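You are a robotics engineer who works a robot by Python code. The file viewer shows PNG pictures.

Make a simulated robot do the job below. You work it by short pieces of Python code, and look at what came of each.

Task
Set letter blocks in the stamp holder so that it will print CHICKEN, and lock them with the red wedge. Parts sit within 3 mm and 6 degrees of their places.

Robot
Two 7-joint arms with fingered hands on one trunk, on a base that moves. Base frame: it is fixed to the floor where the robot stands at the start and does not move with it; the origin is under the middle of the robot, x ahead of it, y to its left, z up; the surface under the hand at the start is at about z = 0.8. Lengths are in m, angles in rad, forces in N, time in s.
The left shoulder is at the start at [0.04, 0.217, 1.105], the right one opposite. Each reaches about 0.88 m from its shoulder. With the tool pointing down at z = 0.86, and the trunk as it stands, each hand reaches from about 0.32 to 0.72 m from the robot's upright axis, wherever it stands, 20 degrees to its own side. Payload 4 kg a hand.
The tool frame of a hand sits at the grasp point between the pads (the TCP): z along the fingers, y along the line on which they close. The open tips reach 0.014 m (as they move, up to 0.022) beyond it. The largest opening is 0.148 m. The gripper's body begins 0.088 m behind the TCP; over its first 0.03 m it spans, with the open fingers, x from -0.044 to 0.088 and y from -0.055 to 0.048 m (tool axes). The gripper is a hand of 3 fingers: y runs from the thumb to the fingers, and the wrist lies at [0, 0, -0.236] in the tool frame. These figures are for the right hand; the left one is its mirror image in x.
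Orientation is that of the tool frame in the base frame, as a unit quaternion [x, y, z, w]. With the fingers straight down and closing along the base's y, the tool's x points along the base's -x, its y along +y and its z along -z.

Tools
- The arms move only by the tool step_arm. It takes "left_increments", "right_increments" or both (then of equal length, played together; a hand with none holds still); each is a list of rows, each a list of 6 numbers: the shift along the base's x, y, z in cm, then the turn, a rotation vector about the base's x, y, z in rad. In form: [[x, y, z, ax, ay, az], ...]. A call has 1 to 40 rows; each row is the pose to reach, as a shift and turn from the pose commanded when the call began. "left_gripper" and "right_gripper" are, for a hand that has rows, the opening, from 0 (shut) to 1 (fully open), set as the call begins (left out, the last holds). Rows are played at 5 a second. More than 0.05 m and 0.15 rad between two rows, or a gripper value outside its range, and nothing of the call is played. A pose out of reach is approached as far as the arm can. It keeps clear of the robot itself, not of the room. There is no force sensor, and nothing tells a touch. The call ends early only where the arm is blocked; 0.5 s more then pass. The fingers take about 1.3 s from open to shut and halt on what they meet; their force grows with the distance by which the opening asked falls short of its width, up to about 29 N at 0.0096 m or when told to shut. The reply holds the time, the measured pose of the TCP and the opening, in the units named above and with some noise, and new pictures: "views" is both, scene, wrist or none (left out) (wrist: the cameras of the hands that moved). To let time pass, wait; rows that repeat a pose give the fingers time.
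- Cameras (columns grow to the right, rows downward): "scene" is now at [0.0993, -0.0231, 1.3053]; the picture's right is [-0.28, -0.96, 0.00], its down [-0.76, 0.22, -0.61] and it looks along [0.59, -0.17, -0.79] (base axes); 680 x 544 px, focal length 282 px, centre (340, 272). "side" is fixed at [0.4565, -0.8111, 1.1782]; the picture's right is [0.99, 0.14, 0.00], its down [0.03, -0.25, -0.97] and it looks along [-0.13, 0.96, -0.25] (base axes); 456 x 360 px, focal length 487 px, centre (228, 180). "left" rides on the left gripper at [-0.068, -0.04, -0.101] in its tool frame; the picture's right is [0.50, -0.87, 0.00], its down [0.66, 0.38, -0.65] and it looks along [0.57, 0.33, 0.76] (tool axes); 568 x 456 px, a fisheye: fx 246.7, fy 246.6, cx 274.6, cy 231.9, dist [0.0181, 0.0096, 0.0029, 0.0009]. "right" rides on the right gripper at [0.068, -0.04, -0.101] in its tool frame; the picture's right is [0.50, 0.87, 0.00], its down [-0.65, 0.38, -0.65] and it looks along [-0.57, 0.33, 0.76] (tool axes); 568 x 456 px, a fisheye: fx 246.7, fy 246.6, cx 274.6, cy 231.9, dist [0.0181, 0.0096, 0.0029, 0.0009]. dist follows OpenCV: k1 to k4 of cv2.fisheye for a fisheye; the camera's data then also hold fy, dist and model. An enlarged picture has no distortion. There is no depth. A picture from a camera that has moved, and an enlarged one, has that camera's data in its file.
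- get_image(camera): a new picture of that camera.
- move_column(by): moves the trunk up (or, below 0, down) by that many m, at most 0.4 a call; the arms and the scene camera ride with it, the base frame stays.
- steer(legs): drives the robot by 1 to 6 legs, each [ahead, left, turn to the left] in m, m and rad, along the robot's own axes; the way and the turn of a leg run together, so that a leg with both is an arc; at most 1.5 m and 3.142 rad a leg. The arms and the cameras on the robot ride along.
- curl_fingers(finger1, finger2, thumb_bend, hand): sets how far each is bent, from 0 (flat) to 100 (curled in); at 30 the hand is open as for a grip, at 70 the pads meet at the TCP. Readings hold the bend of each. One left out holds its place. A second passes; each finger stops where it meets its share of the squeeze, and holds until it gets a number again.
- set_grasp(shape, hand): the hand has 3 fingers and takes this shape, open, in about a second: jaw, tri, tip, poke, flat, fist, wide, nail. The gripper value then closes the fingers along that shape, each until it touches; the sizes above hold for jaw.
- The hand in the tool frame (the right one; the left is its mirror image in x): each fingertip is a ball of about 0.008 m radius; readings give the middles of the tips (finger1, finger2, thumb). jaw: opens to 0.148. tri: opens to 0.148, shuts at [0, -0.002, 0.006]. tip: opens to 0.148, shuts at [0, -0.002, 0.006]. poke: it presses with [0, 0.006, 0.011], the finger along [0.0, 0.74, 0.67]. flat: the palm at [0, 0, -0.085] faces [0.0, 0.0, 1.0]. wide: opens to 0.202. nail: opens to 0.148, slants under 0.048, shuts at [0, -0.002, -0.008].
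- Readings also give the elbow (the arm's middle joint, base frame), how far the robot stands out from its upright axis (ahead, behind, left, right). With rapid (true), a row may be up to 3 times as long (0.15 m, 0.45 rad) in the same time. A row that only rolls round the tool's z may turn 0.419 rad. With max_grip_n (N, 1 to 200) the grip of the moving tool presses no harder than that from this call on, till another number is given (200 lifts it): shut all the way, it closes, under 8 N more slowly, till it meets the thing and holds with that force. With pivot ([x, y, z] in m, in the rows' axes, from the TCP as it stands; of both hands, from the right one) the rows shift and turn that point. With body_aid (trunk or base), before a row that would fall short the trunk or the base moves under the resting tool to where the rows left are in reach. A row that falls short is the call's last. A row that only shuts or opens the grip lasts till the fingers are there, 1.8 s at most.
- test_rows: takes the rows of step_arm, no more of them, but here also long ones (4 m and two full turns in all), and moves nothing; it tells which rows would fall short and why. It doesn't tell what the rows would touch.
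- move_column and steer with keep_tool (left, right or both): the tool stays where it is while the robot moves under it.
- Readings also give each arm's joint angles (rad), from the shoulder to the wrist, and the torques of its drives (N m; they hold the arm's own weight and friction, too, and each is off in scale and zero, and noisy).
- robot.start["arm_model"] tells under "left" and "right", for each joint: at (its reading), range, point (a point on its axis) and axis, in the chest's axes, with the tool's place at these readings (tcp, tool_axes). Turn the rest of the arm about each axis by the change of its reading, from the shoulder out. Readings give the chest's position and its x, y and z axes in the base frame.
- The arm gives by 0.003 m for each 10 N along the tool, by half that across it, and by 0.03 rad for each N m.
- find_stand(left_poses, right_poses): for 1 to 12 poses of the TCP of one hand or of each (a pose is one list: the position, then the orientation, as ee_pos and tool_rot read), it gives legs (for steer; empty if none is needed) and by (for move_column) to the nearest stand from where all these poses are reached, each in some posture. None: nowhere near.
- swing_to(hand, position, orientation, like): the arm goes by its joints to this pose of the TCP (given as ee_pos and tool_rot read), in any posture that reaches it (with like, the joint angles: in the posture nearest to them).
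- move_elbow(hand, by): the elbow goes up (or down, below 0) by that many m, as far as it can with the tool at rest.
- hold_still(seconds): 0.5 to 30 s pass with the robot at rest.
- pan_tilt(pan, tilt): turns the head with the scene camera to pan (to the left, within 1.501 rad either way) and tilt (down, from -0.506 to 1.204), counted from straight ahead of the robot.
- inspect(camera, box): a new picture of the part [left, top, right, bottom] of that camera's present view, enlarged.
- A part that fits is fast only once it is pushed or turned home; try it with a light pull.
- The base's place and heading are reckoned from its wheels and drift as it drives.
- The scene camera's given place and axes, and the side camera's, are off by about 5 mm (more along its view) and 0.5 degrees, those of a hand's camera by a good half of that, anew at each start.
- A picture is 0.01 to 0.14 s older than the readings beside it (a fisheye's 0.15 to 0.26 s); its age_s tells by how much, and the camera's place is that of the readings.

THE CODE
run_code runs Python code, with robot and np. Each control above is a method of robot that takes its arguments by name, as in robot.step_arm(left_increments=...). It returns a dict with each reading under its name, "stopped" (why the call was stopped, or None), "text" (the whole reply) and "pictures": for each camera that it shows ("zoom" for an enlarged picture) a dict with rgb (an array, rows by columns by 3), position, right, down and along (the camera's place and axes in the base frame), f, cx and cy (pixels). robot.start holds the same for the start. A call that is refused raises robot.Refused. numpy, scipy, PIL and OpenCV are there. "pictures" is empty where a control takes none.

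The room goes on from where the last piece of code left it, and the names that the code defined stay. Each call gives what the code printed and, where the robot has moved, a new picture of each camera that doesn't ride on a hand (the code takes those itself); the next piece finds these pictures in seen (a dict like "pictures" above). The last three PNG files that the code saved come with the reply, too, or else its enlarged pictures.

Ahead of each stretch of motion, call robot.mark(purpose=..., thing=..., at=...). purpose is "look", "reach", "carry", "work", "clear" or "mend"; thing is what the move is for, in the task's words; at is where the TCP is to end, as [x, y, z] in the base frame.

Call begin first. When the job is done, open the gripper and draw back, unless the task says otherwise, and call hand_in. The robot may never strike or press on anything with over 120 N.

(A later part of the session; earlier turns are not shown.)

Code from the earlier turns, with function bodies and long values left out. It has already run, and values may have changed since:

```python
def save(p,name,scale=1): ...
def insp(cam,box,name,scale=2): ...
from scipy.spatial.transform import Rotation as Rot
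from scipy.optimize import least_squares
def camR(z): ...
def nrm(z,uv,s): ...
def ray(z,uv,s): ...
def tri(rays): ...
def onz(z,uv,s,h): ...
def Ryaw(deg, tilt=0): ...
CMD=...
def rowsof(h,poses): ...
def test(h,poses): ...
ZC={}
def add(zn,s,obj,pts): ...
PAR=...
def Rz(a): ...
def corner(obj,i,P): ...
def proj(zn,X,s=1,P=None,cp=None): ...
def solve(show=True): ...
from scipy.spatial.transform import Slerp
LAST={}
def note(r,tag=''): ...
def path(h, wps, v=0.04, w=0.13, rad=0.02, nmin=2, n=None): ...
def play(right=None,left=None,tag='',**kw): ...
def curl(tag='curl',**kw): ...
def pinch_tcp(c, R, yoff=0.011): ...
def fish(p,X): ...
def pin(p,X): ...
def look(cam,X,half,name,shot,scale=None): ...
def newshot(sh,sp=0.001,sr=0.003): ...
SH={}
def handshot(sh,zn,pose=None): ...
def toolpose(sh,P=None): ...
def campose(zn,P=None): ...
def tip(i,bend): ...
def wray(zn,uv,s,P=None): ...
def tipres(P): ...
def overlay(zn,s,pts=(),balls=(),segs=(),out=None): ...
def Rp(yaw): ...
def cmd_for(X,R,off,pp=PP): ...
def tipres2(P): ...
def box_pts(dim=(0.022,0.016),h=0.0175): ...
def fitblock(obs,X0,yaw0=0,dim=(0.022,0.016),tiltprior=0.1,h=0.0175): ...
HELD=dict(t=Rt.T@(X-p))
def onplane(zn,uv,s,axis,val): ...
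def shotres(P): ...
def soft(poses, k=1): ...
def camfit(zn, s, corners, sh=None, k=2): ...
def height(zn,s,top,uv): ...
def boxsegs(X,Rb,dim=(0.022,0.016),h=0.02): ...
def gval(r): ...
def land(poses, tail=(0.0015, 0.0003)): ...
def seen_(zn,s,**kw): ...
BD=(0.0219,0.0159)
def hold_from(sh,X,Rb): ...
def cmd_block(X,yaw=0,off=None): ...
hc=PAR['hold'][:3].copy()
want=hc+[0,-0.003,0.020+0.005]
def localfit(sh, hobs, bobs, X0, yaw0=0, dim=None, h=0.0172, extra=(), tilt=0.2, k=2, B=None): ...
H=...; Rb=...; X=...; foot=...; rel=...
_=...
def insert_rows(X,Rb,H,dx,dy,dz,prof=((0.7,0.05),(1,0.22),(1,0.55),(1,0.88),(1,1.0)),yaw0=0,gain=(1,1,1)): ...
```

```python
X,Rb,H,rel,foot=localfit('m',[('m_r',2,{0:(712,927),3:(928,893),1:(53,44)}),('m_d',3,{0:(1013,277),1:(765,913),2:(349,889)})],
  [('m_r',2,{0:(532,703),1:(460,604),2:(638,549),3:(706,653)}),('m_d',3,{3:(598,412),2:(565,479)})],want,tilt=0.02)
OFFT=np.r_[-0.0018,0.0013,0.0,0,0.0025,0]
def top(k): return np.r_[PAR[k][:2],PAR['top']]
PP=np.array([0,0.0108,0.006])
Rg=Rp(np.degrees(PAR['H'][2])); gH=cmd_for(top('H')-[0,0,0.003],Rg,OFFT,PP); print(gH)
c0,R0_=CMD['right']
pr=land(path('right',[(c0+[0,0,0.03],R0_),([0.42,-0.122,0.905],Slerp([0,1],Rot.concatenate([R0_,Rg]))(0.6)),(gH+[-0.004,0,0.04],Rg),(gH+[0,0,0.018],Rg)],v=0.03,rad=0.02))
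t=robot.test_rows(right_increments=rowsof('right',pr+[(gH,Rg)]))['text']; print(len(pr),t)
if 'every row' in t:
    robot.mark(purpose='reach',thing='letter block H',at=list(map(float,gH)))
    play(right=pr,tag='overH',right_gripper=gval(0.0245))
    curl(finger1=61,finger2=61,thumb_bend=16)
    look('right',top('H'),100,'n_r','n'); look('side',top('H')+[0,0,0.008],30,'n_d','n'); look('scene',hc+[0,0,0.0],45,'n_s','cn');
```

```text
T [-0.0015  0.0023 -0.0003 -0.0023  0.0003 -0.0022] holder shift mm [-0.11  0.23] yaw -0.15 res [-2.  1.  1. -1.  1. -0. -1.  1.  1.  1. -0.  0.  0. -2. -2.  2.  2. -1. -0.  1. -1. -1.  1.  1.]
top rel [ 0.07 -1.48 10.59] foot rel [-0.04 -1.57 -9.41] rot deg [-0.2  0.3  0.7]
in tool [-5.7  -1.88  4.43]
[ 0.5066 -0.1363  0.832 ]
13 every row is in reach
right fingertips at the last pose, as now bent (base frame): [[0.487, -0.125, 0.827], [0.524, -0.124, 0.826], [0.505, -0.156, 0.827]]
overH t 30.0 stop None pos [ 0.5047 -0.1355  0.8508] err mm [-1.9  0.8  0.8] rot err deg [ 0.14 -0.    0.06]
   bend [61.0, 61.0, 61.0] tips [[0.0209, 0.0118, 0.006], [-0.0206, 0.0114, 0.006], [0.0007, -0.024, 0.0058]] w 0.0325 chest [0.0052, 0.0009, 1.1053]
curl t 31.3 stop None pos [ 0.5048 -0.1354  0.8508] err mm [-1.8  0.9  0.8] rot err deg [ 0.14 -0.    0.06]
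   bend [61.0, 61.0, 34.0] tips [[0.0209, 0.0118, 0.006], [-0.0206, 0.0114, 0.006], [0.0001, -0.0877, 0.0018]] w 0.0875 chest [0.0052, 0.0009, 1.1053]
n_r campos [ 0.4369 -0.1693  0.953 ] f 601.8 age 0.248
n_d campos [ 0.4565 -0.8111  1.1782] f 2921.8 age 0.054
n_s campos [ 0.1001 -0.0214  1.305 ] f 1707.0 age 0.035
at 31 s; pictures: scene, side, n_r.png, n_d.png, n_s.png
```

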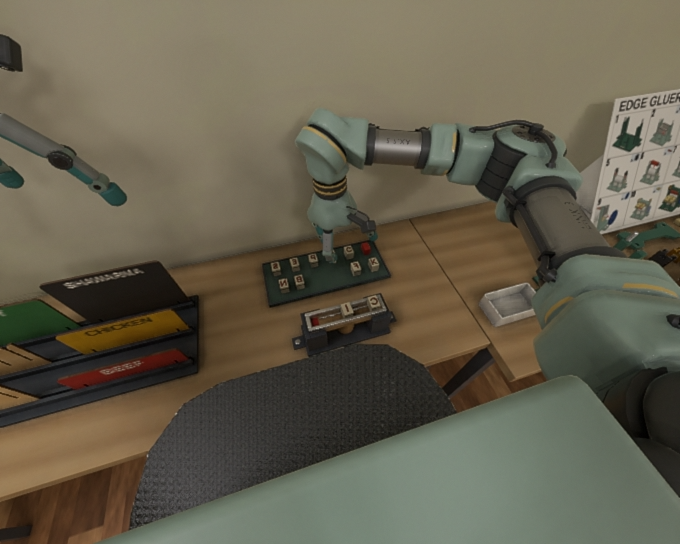

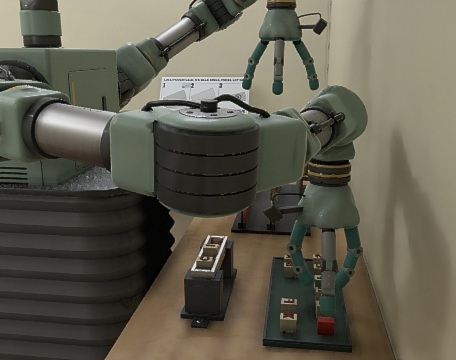

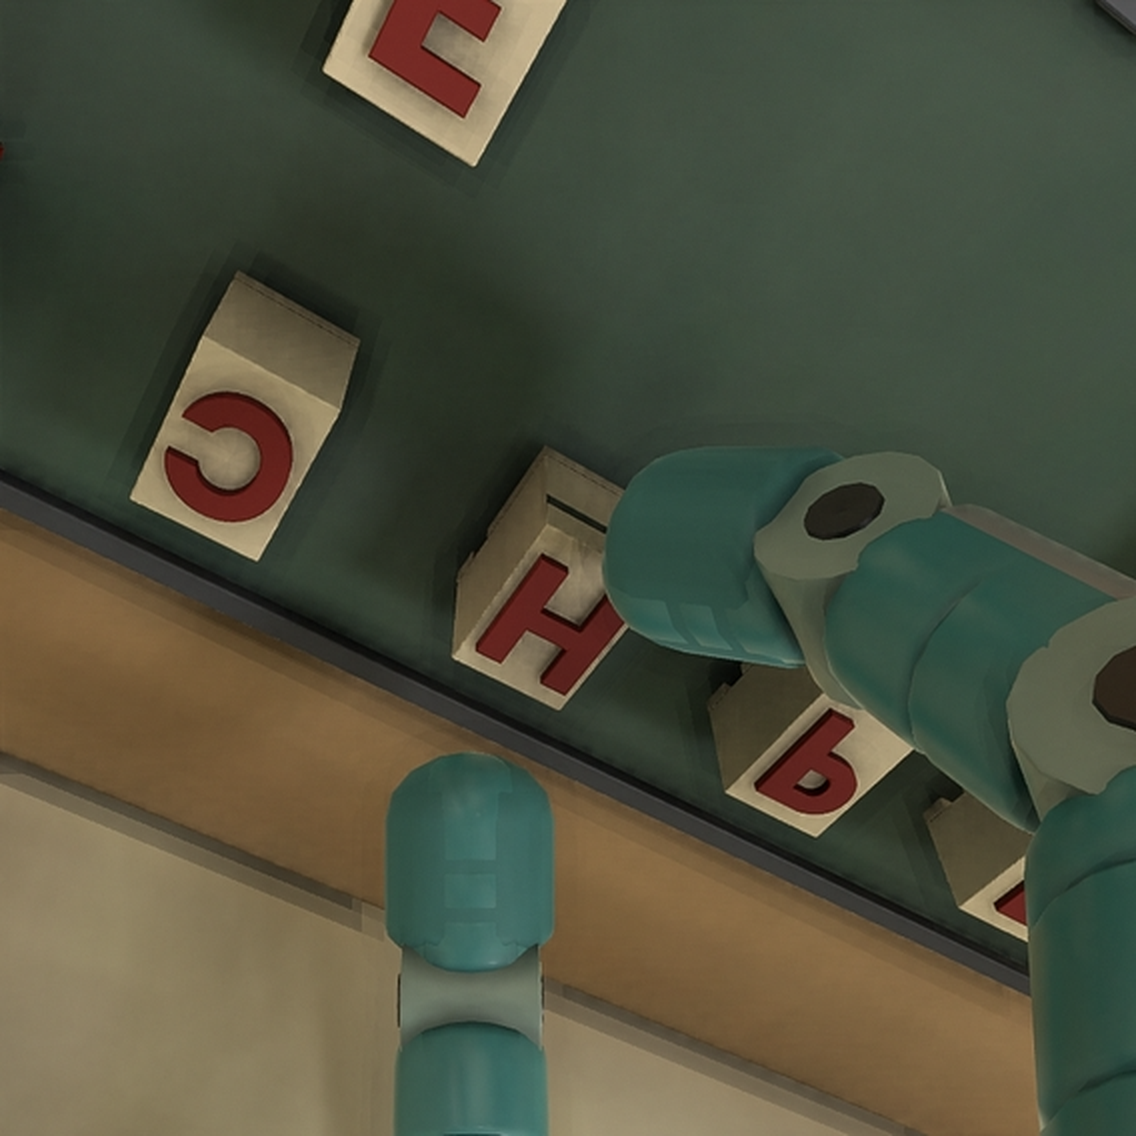

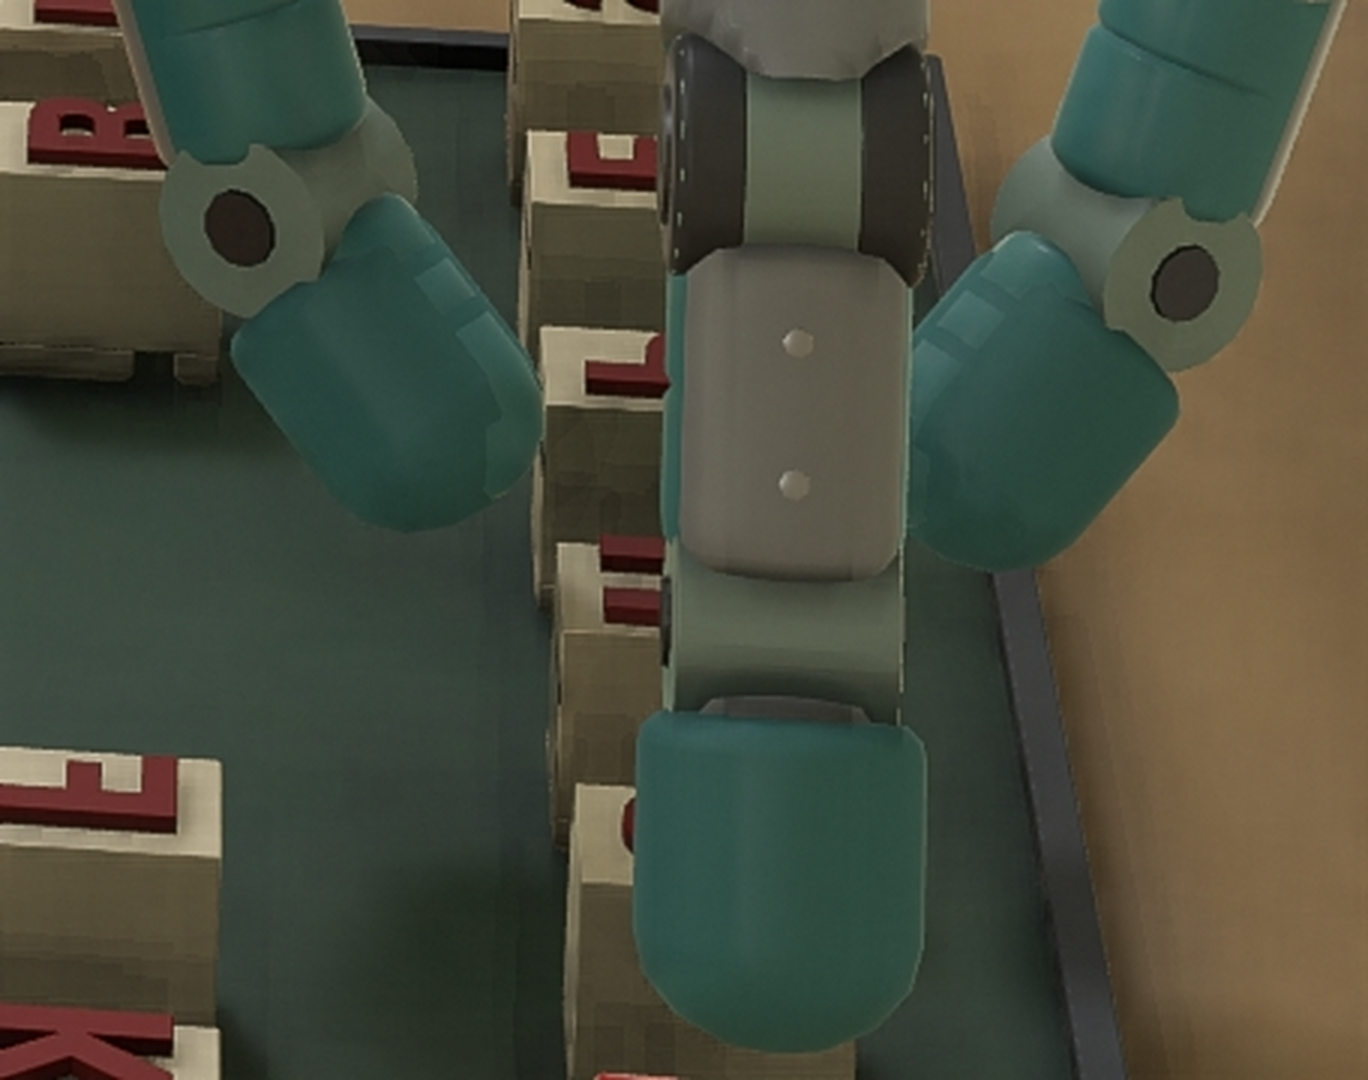

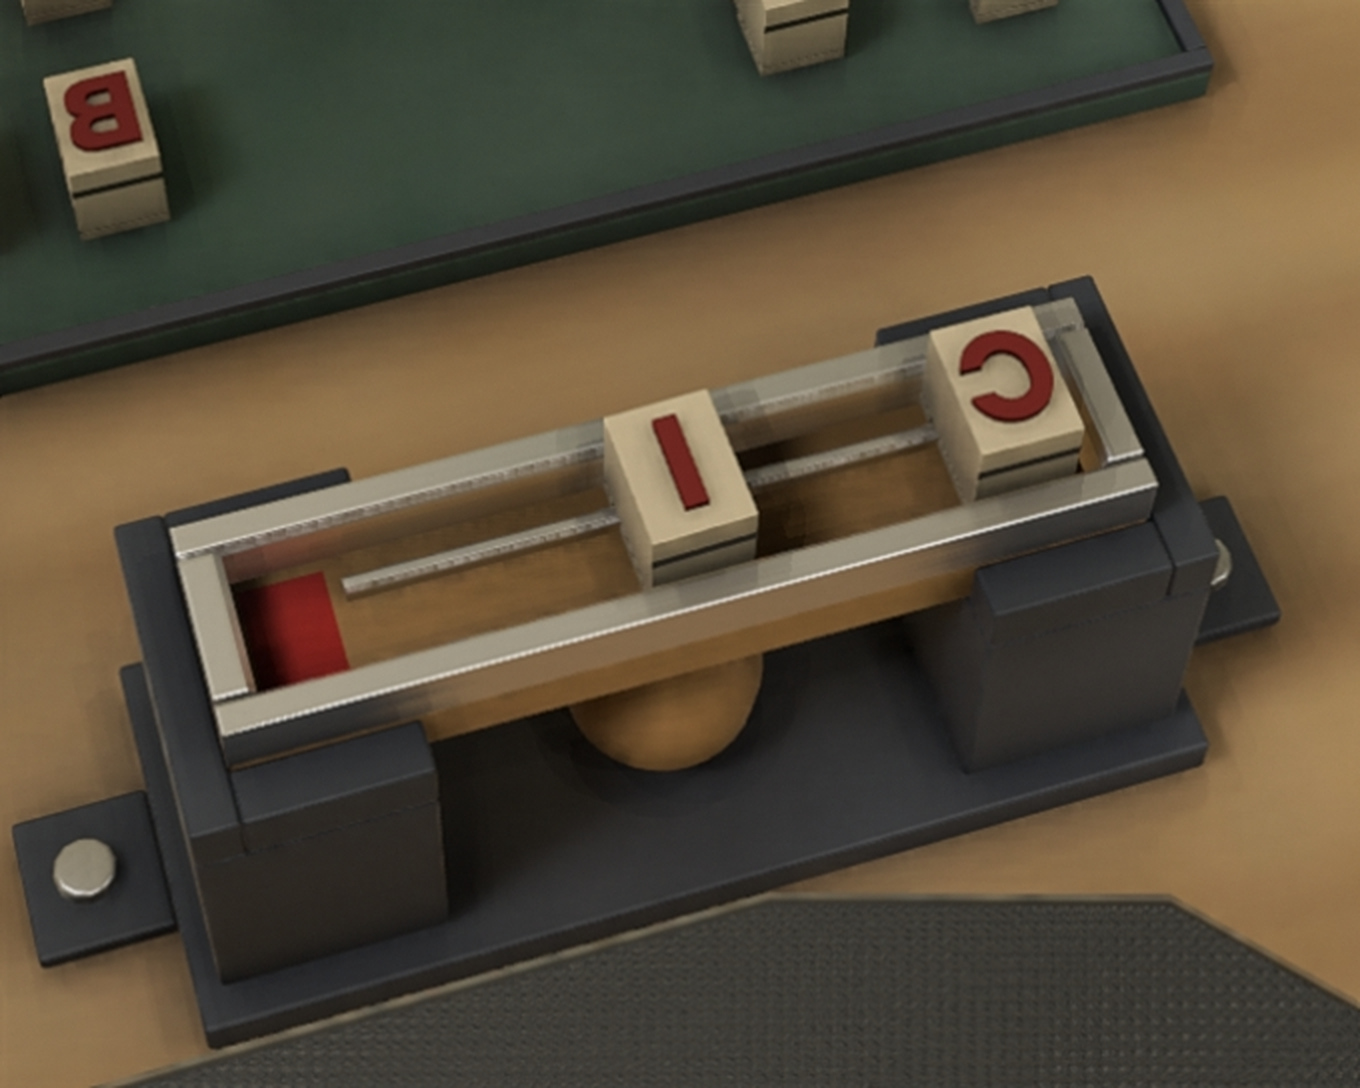

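```python
seen_('n_r',2,F=[(474,167),(322,70)],C2=[(258,561),(130,498),(204,336),(340,410)],H=[(559,711),(452,657)],P=[(818,837),(725,792)],E=[None,(959,906)])
for k in ['T_k','T_m','T_g']: PAR.pop(k,None)
solve(['top','H','C2','T_n','m_right','hold'])
def descend_grip(sh,k,depth=0.003,b=63.8,X=None):
    p,Rt=toolpose(sh); X=top(k) if X is None else X; d=(X-[0,0,depth])-(p+Rt@PP); print('move',d*1000)
    c0,R0_=CMD['right']
    play(right=[(c0+d*[min(1,f*2.5),min(1,f*2.5),f],R0_) for f in (0.2,0.55,0.88,1.0)],tag='at'+k)
    curl(finger1=b,finger2=b)
r=robot.get_image(camera='side'); print(r['text'], {k:v for k,v in r.items() if k not in('pictures','text')})
save(r['pictures']['side'],'chk.png',2)
```

```text
rms px 1.33 worst [('i_r', 'B', 2, array([ 5., -9.])), ('a_r', 'E', 2, array([6., 2.])), ('r1', 'I', 2, array([4., 5.])), ('r1', 'H', 2, array([-1.,  5.]))]
top [0.8286] +- [0.0006]
hold [ 0.3295 -0.1032  0.8715 -0.0005] +- [0.0004 0.0005 0.0006 0.0018]
H [ 0.5047 -0.1246 -0.0018] +- [0.0004 0.0004 0.0045]
C2 [ 0.5047 -0.1667 -0.0015] +- [0.0004 0.0004 0.0057]
m_right [-0.0009 -0.0025  0.0021 -0.0005  0.0006 -0.0001] +- [0.0002 0.0003 0.0007 0.0013 0.0013 0.0017]
T_n [-0.0014  0.0013 -0.0001  0.0025  0.0006  0.0009] +- [0.0003 0.0003 0.0003 0.0013 0.0013 0.0012]
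taken {'stopped': None, 'taken': ''}
at 31 s; pictures: chk.png
```

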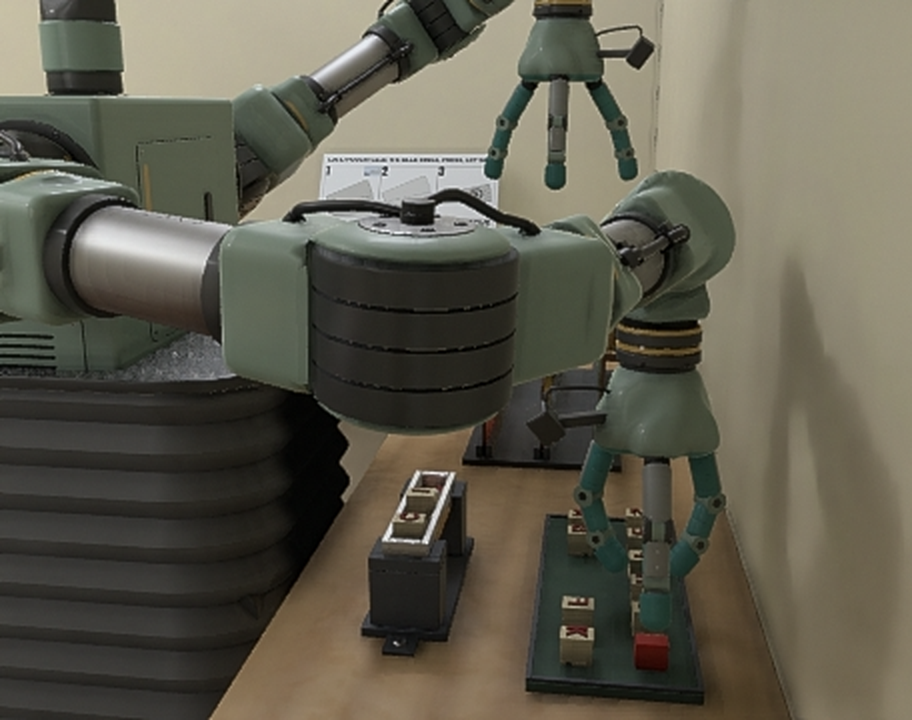

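```python
p,Rt=toolpose('n'); d=(top('H')-[0,0,0.003])-(p+Rt@PP); print(d*1000)
c0,R0_=CMD['right']
r=play(right=[(c0+d*[min(1,f*2.5),min(1,f*2.5),f],R0_) for f in (0.12,0.32,0.55)],tag='halfH')
if r['right_fingertips'][2][2]<-0.004:
    play(right=[(c0+d*[1,1,f],R0_) for f in (0.8,0.96,1.0)],tag='atH')
    curl(finger1=63.8,finger2=63.8)
    look('right',top('H'),80,'o_r','o'); look('side',top('H'),30,'o_d','o');
```

```text
[ -0.4926  -0.1007 -17.7111]
halfH t 32.4 stop None pos [ 0.5033 -0.1357  0.8411] err mm [-2.8  0.7  0.8] rot err deg [ 0.25 -0.    0.06]
   bend [61.0, 61.0, 19.0] tips [[0.0209, 0.0118, 0.006], [-0.0206, 0.0114, 0.006], [0.0011, -0.1029, -0.0046]] w 0.1027 chest [0.0052, 0.0009, 1.1053]
atH t 33.3 stop None pos [ 0.5038 -0.1356  0.8332] err mm [-2.3  0.8  0.9] rot err deg [ 0.14 -0.    0.06]
   bend [61.0, 61.0, 19.0] tips [[0.0209, 0.0118, 0.006], [-0.0206, 0.0114, 0.006], [0.0011, -0.1029, -0.0046]] w 0.1027 chest [0.0052, 0.0009, 1.1053]
curl t 34.7 stop None pos [ 0.5038 -0.1357  0.8331] err mm [-2.3  0.7  0.8] rot err deg [ 0.14 -0.    0.06]
   bend [63.0, 64.0, 19.0] tips [[0.0181, 0.0101, 0.0051], [-0.0181, 0.0084, 0.0041], [0.0011, -0.1029, -0.0046]] w 0.0996 chest [0.0052, 0.0009, 1.1053]
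o_r campos [ 0.4361 -0.17    0.9365] f 801.6 age 0.249
o_d campos [ 0.4565 -0.8111  1.1782] f 2921.8 age 0.056
at 35 s; pictures: scene, side, o_r.png, o_d.png
```

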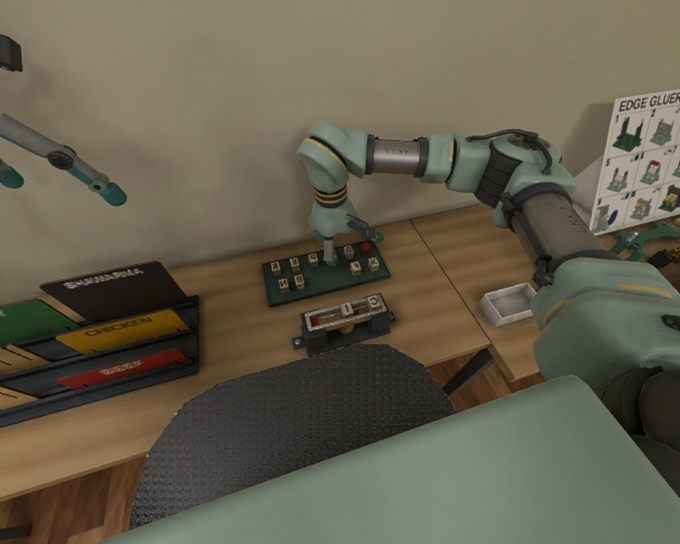

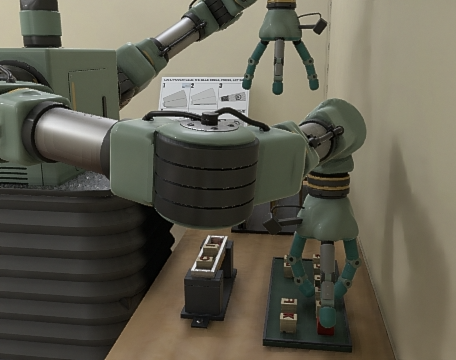

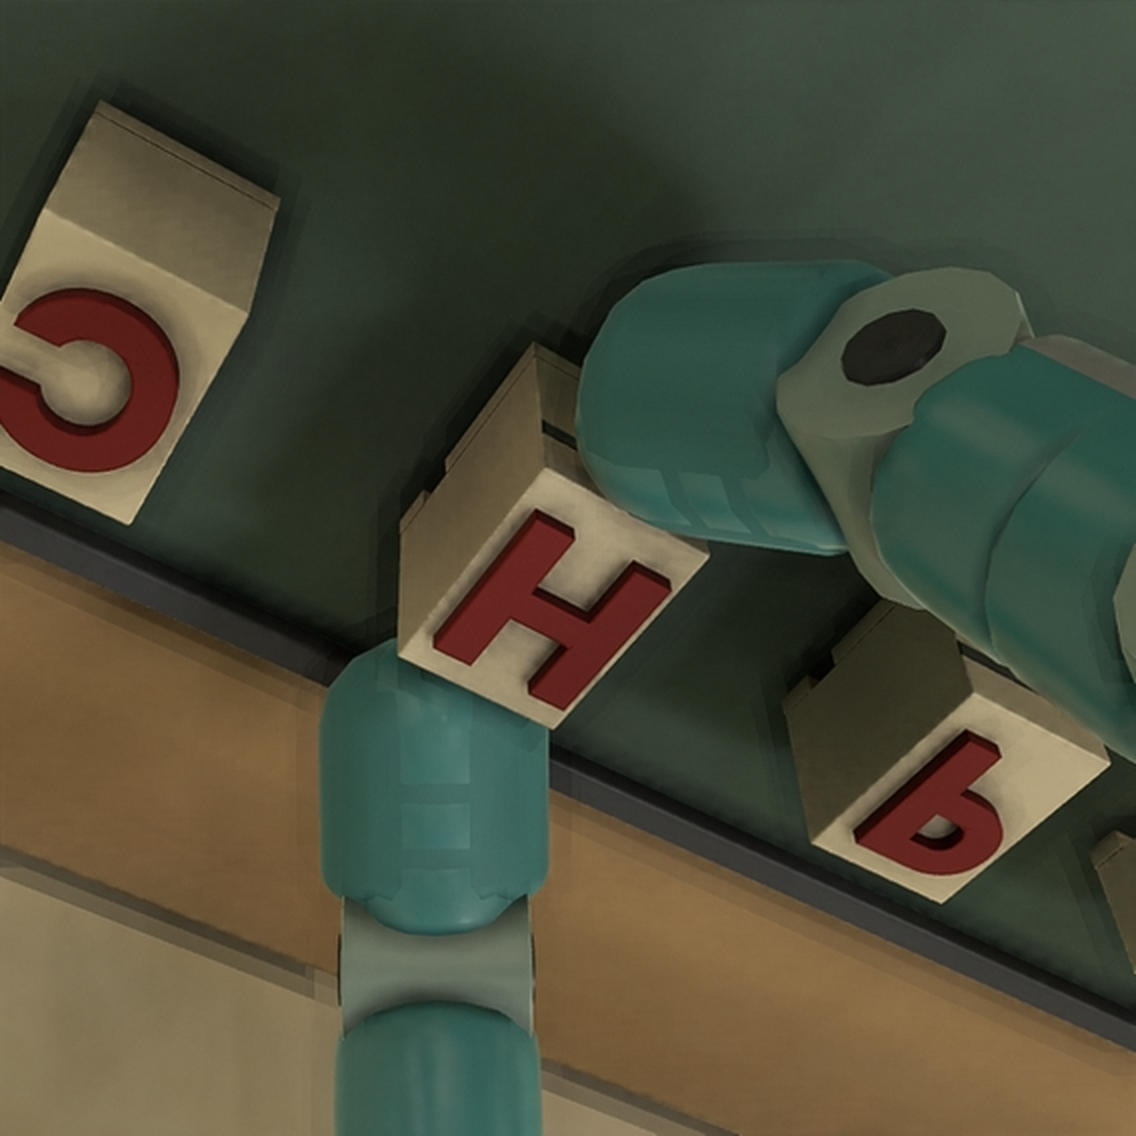

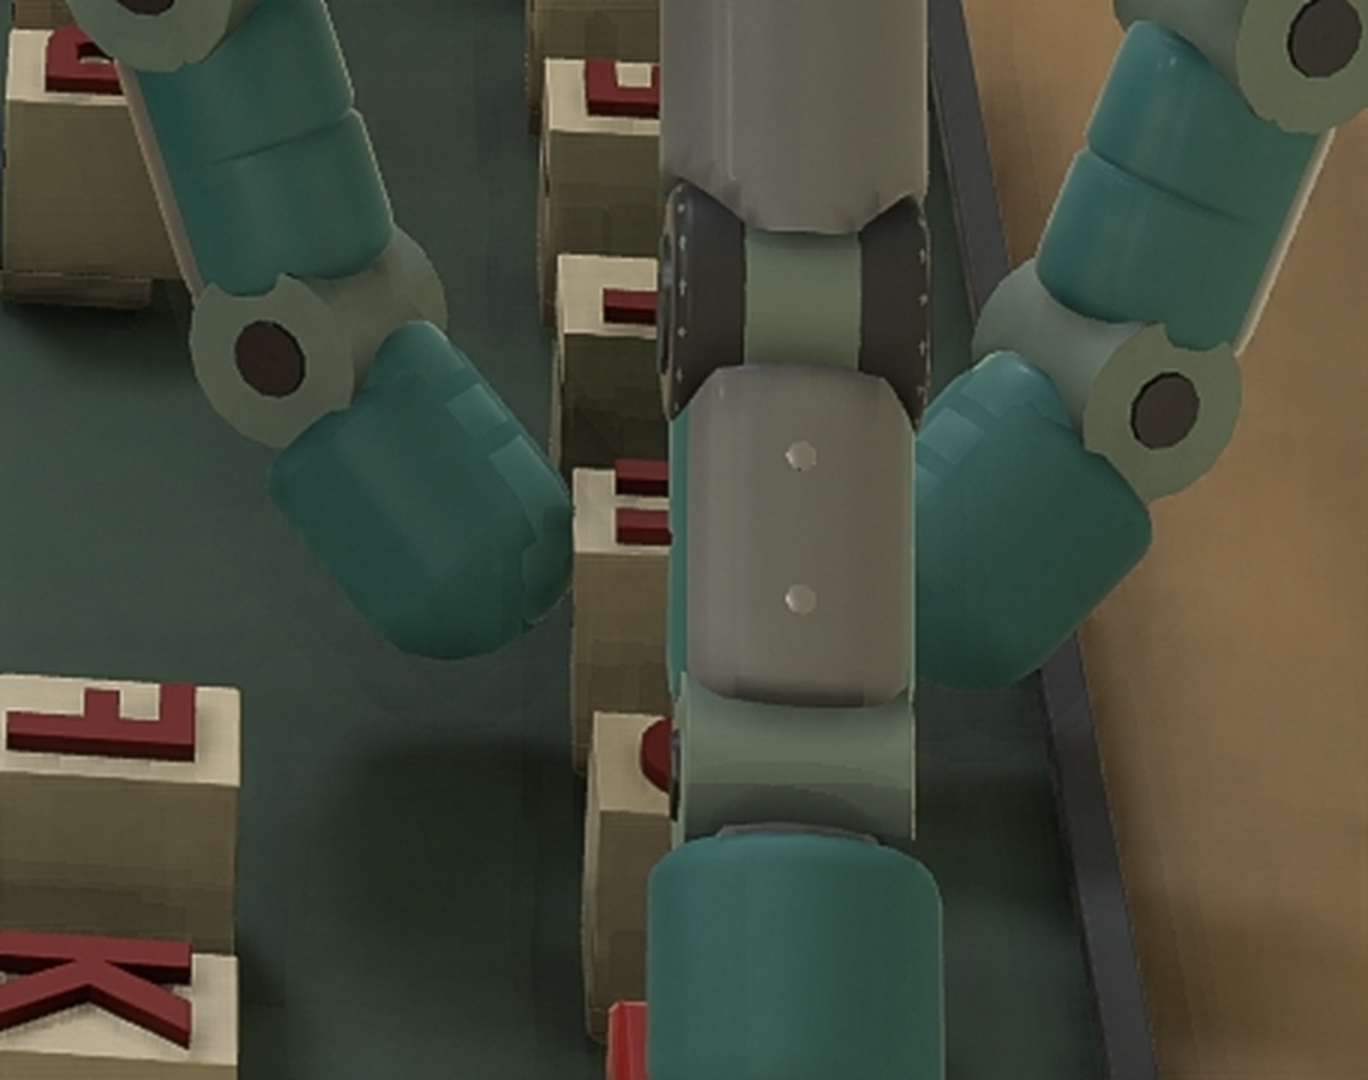

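```python
camfit('o_r',2,{('P',0):(941,904),('P',1):(811,843),('P',3):(1110,763),('C2',0):(129,524),('C2',2):(47,208),('C2',3):(248,315)},k=1)
X,Rb=fitblock([('o_r',2,{0:(554,729),1:(397,654),2:(545,467),3:(710,554),5:(400,533),6:(535,354)}),('o_d',3,{3:(574,469),2:(575,549)})],top('H'),dim=BD,h=0.0172)
hold_from('o',X,Rb); print(HELD['t']*1000)
OFFH=np.r_[-0.0018,0.001,0.001,0.001,0,-0.0018]
def carry(name,yrel,mid=None,hover=0.005,v=0.03,shot=None,yaw=0,via=None,zoom=90):
    global want
    want=hc+[0,yrel,0.020+hover]; g,Rh=cmd_block(want,yaw,OFFH)
    c0,R0_=CMD['right']; Rm=Slerp([0,1],Rot.concatenate([R0_,Rh]))(0.6)
    wps=via(c0,R0_,g,Rh) if via else [(c0+[0,0,0.035],R0_),([0.40,0.35*c0[1]+0.65*g[1],0.922],Rm),(g+[0.002,0,0.02],Rh),(g,Rh)]
    pr=land(path('right',wps,v=v,rad=0.018))
    t=robot.test_rows(right_increments=rowsof('right',pr+[(g-[0,0,0.014],Rh)]))['text']; print(len(pr),t)
    if 'every row' not in t: return False
    robot.mark(purpose='carry',thing=name,at=list(map(float,g-[0,0,0.012])))
    play(right=pr,tag='hover')
    look('right',want-[0,0,0.012],zoom,shot+'_r',shot); look('side',want-[0,0,0.014],30,shot+'_d',shot); look('scene',want-[0,0,0.012],30,shot+'_s','c'+shot); return True
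carry('letter block H',-0.0325,shot='p')
```

```text
shot o [-0.0016  0.0006  0.0004  0.0025  0.0012  0.0012] res [-0. -1. -2. -2.  1.  1.  1.  1. -2.  0.  1.  0.]
block top [ 0.5041 -0.1264  0.8299] rot deg [-2.2 -1.  -1.8] sd mm/deg [0.1  0.11 0.14] [0.5 0.4 0.3] res [-0. -1. -0.  1. -0.  1.  0.  3.  0. -0. -1.  0. -2.  1. -2.  2.]
[0.3213 9.5169 2.3669]
13 every row is in reach
right fingertips at the last pose, as now bent (base frame): [[0.312, -0.135, 0.879], [0.348, -0.135, 0.879], [0.334, -0.247, 0.89]]
hover t 37.6 stop None pos [ 0.3307 -0.1442  0.8976] err mm [-1.3  1.9 -0.2] rot err deg [ 0.12 -0.11  0.03]
   bend [62.0, 61.0, 19.0] tips [[0.0185, 0.0136, 0.0067], [-0.0178, 0.0128, 0.009], [0.0011, -0.1029, -0.0046]] w 0.1024 chest [0.0046, 0.0007, 1.1053]
p_r campos [ 0.265  -0.1861  1.0012] f 692.8 age 0.251
p_d campos [ 0.4565 -0.8111  1.1782] f 2921.8 age 0.09
p_s campos [ 0.0994 -0.0217  1.3051] f 2560.5 age 0.038
at 38 s; pictures: scene, side, p_r.png, p_d.png, p_s.png
```

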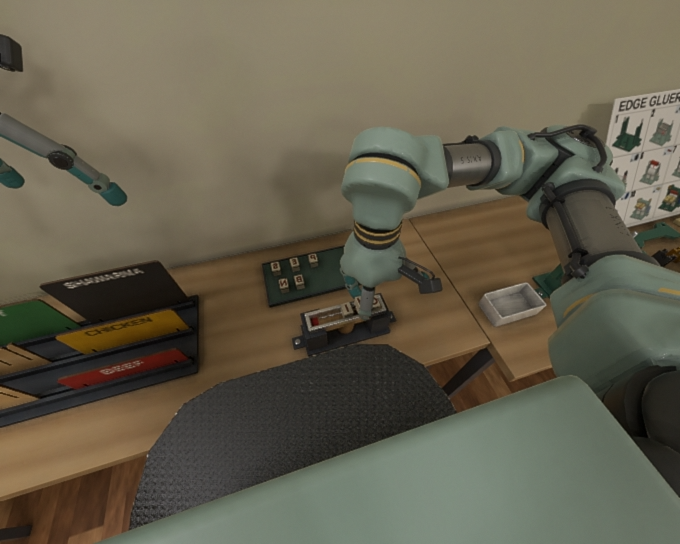

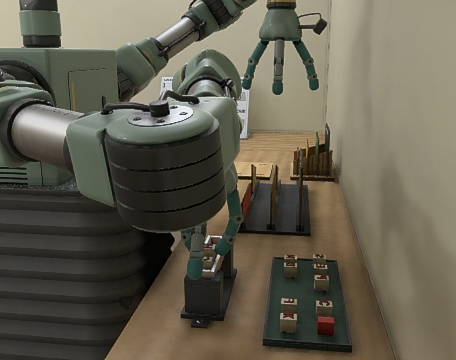

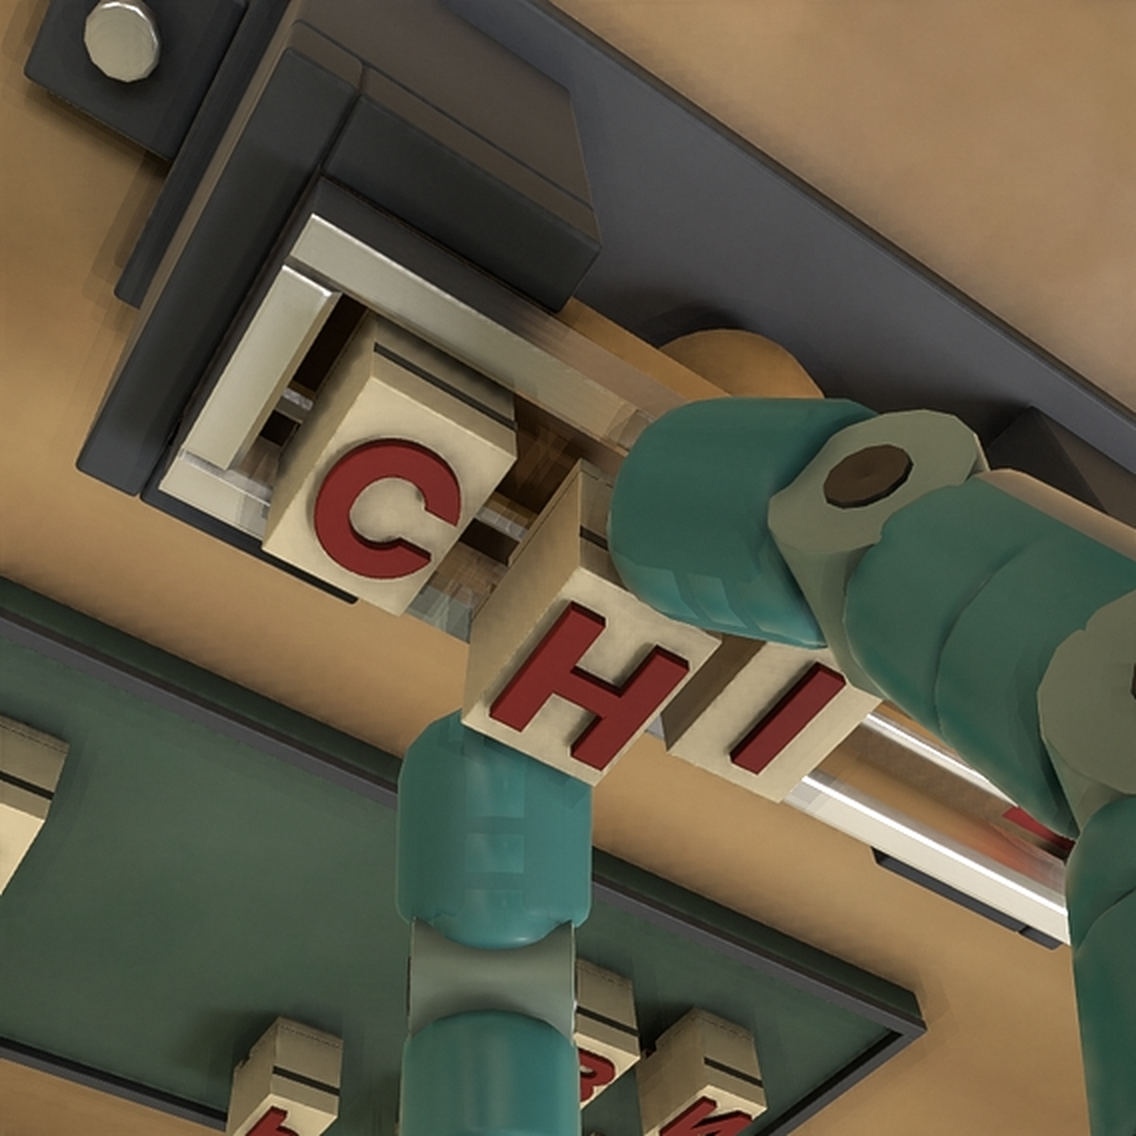

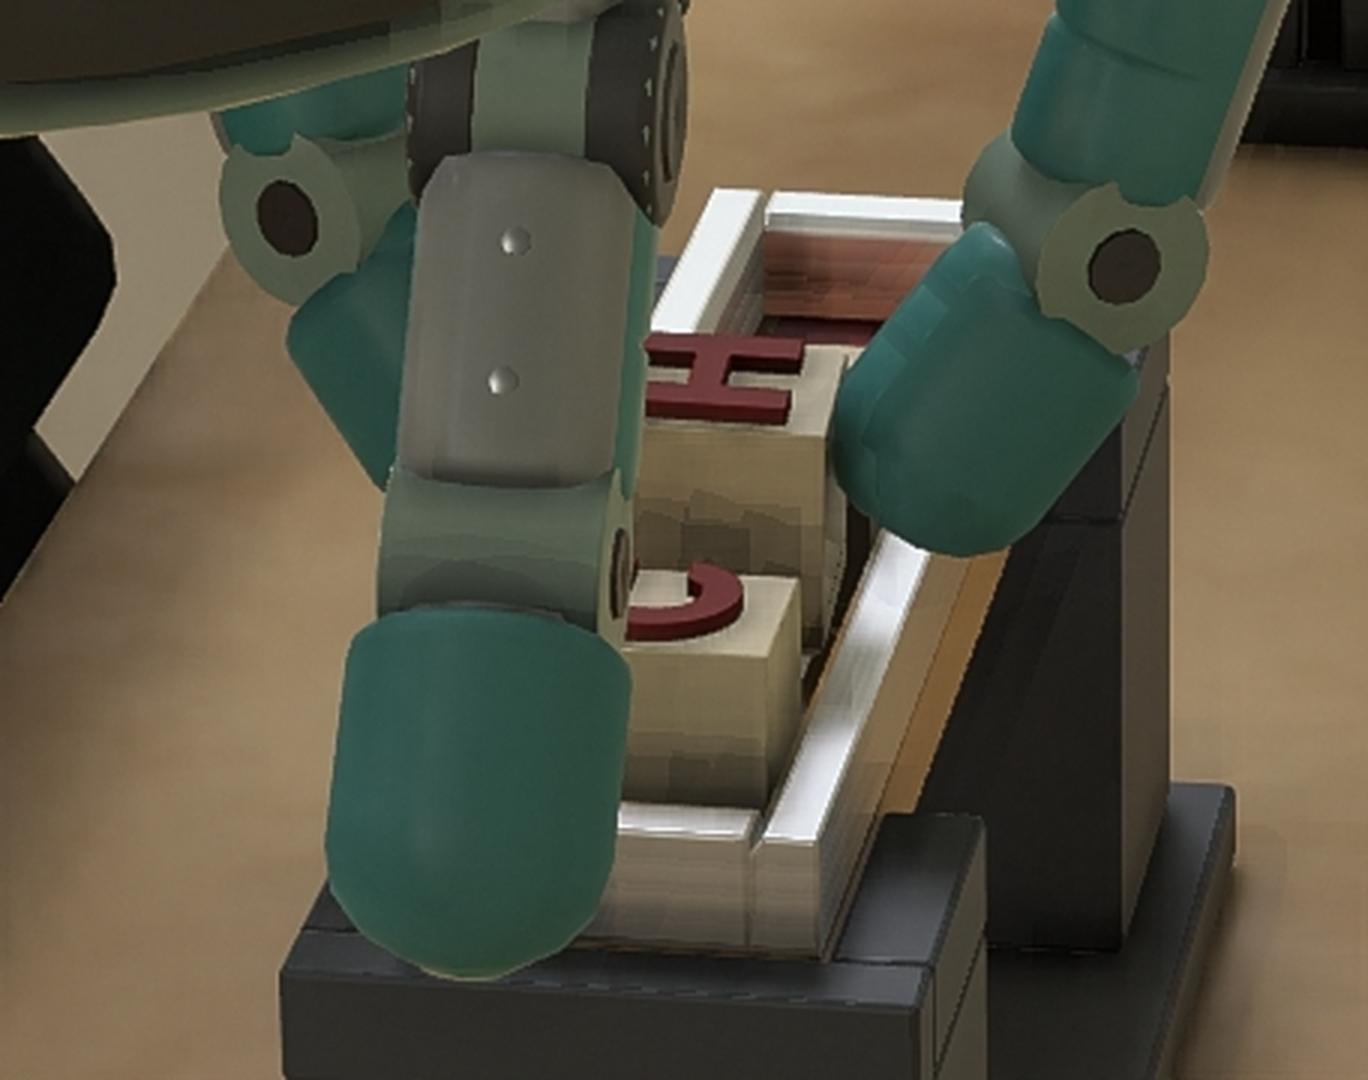

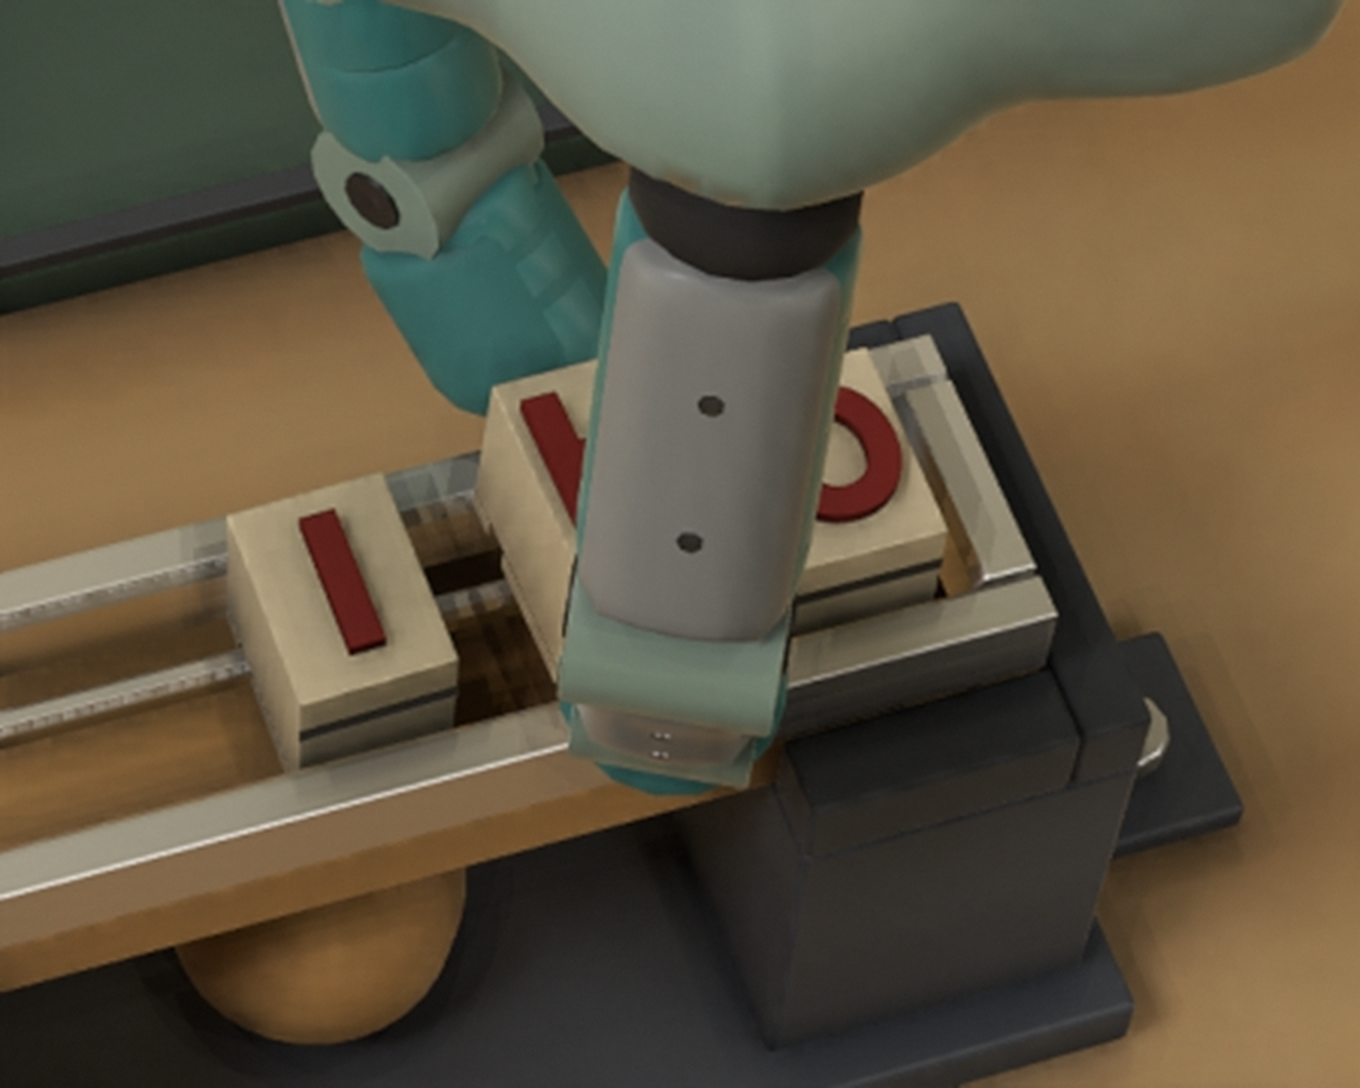

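```python
X,Rb,H,rel,foot=localfit('p',[('p_r',2,{2:(314,214),1:(159,487)}),('p_d',3,{1:(820,841),3:(713,188)})],
  [('p_r',2,{0:(598,787),1:(461,722),2:(579,567),3:(721,641),5:(471,624),6:(580,471)}),('p_d',3,{1:(825,436),0:(846,358),5:(823,625)})],want,
  extra=[('p_r',2,'N',{2:(710,1083),3:(767,1110)})])
overlay('p_d',3,segs=boxsegs(X,Rb,BD,0.0172)); overlay('p_r',2,segs=boxsegs(X,Rb,BD,0.0172))
p,Rt=toolpose('p'); tips=np.array(LAST['right_fingertips']); print('tips in block frame',Rb.inv().apply(p+tips@Rt.T-X)*1000)
```

```text
T [-0.001   0.0014 -0.0004  0.0023 -0.0074  0.0015] holder shift mm [-0.3  -0.08] yaw -0.17 res [ 0.  2. -0.  4. -3.  2. -0.  2. -2.  3.  1. -0. -1. -1.  0.  1.  0. -1.  3. -0.  0. -4. -1. -2.  2.  1.  2. -3.  1. -2.]
top rel [  0.88 -28.53  21.08] foot rel [  0.23 -27.5    1.11] rot deg [3.  1.8 2.9]
in tool [ 0.47 12.92  4.73]
tips in block frame [[ -17.9793    0.8469   -2.356 ]
 [  18.3375   -0.6859   -3.8919]
 [  -2.8259 -114.9799   16.5445]]
at 38 s; pictures: p_d_o.png, p_r_o.png
```

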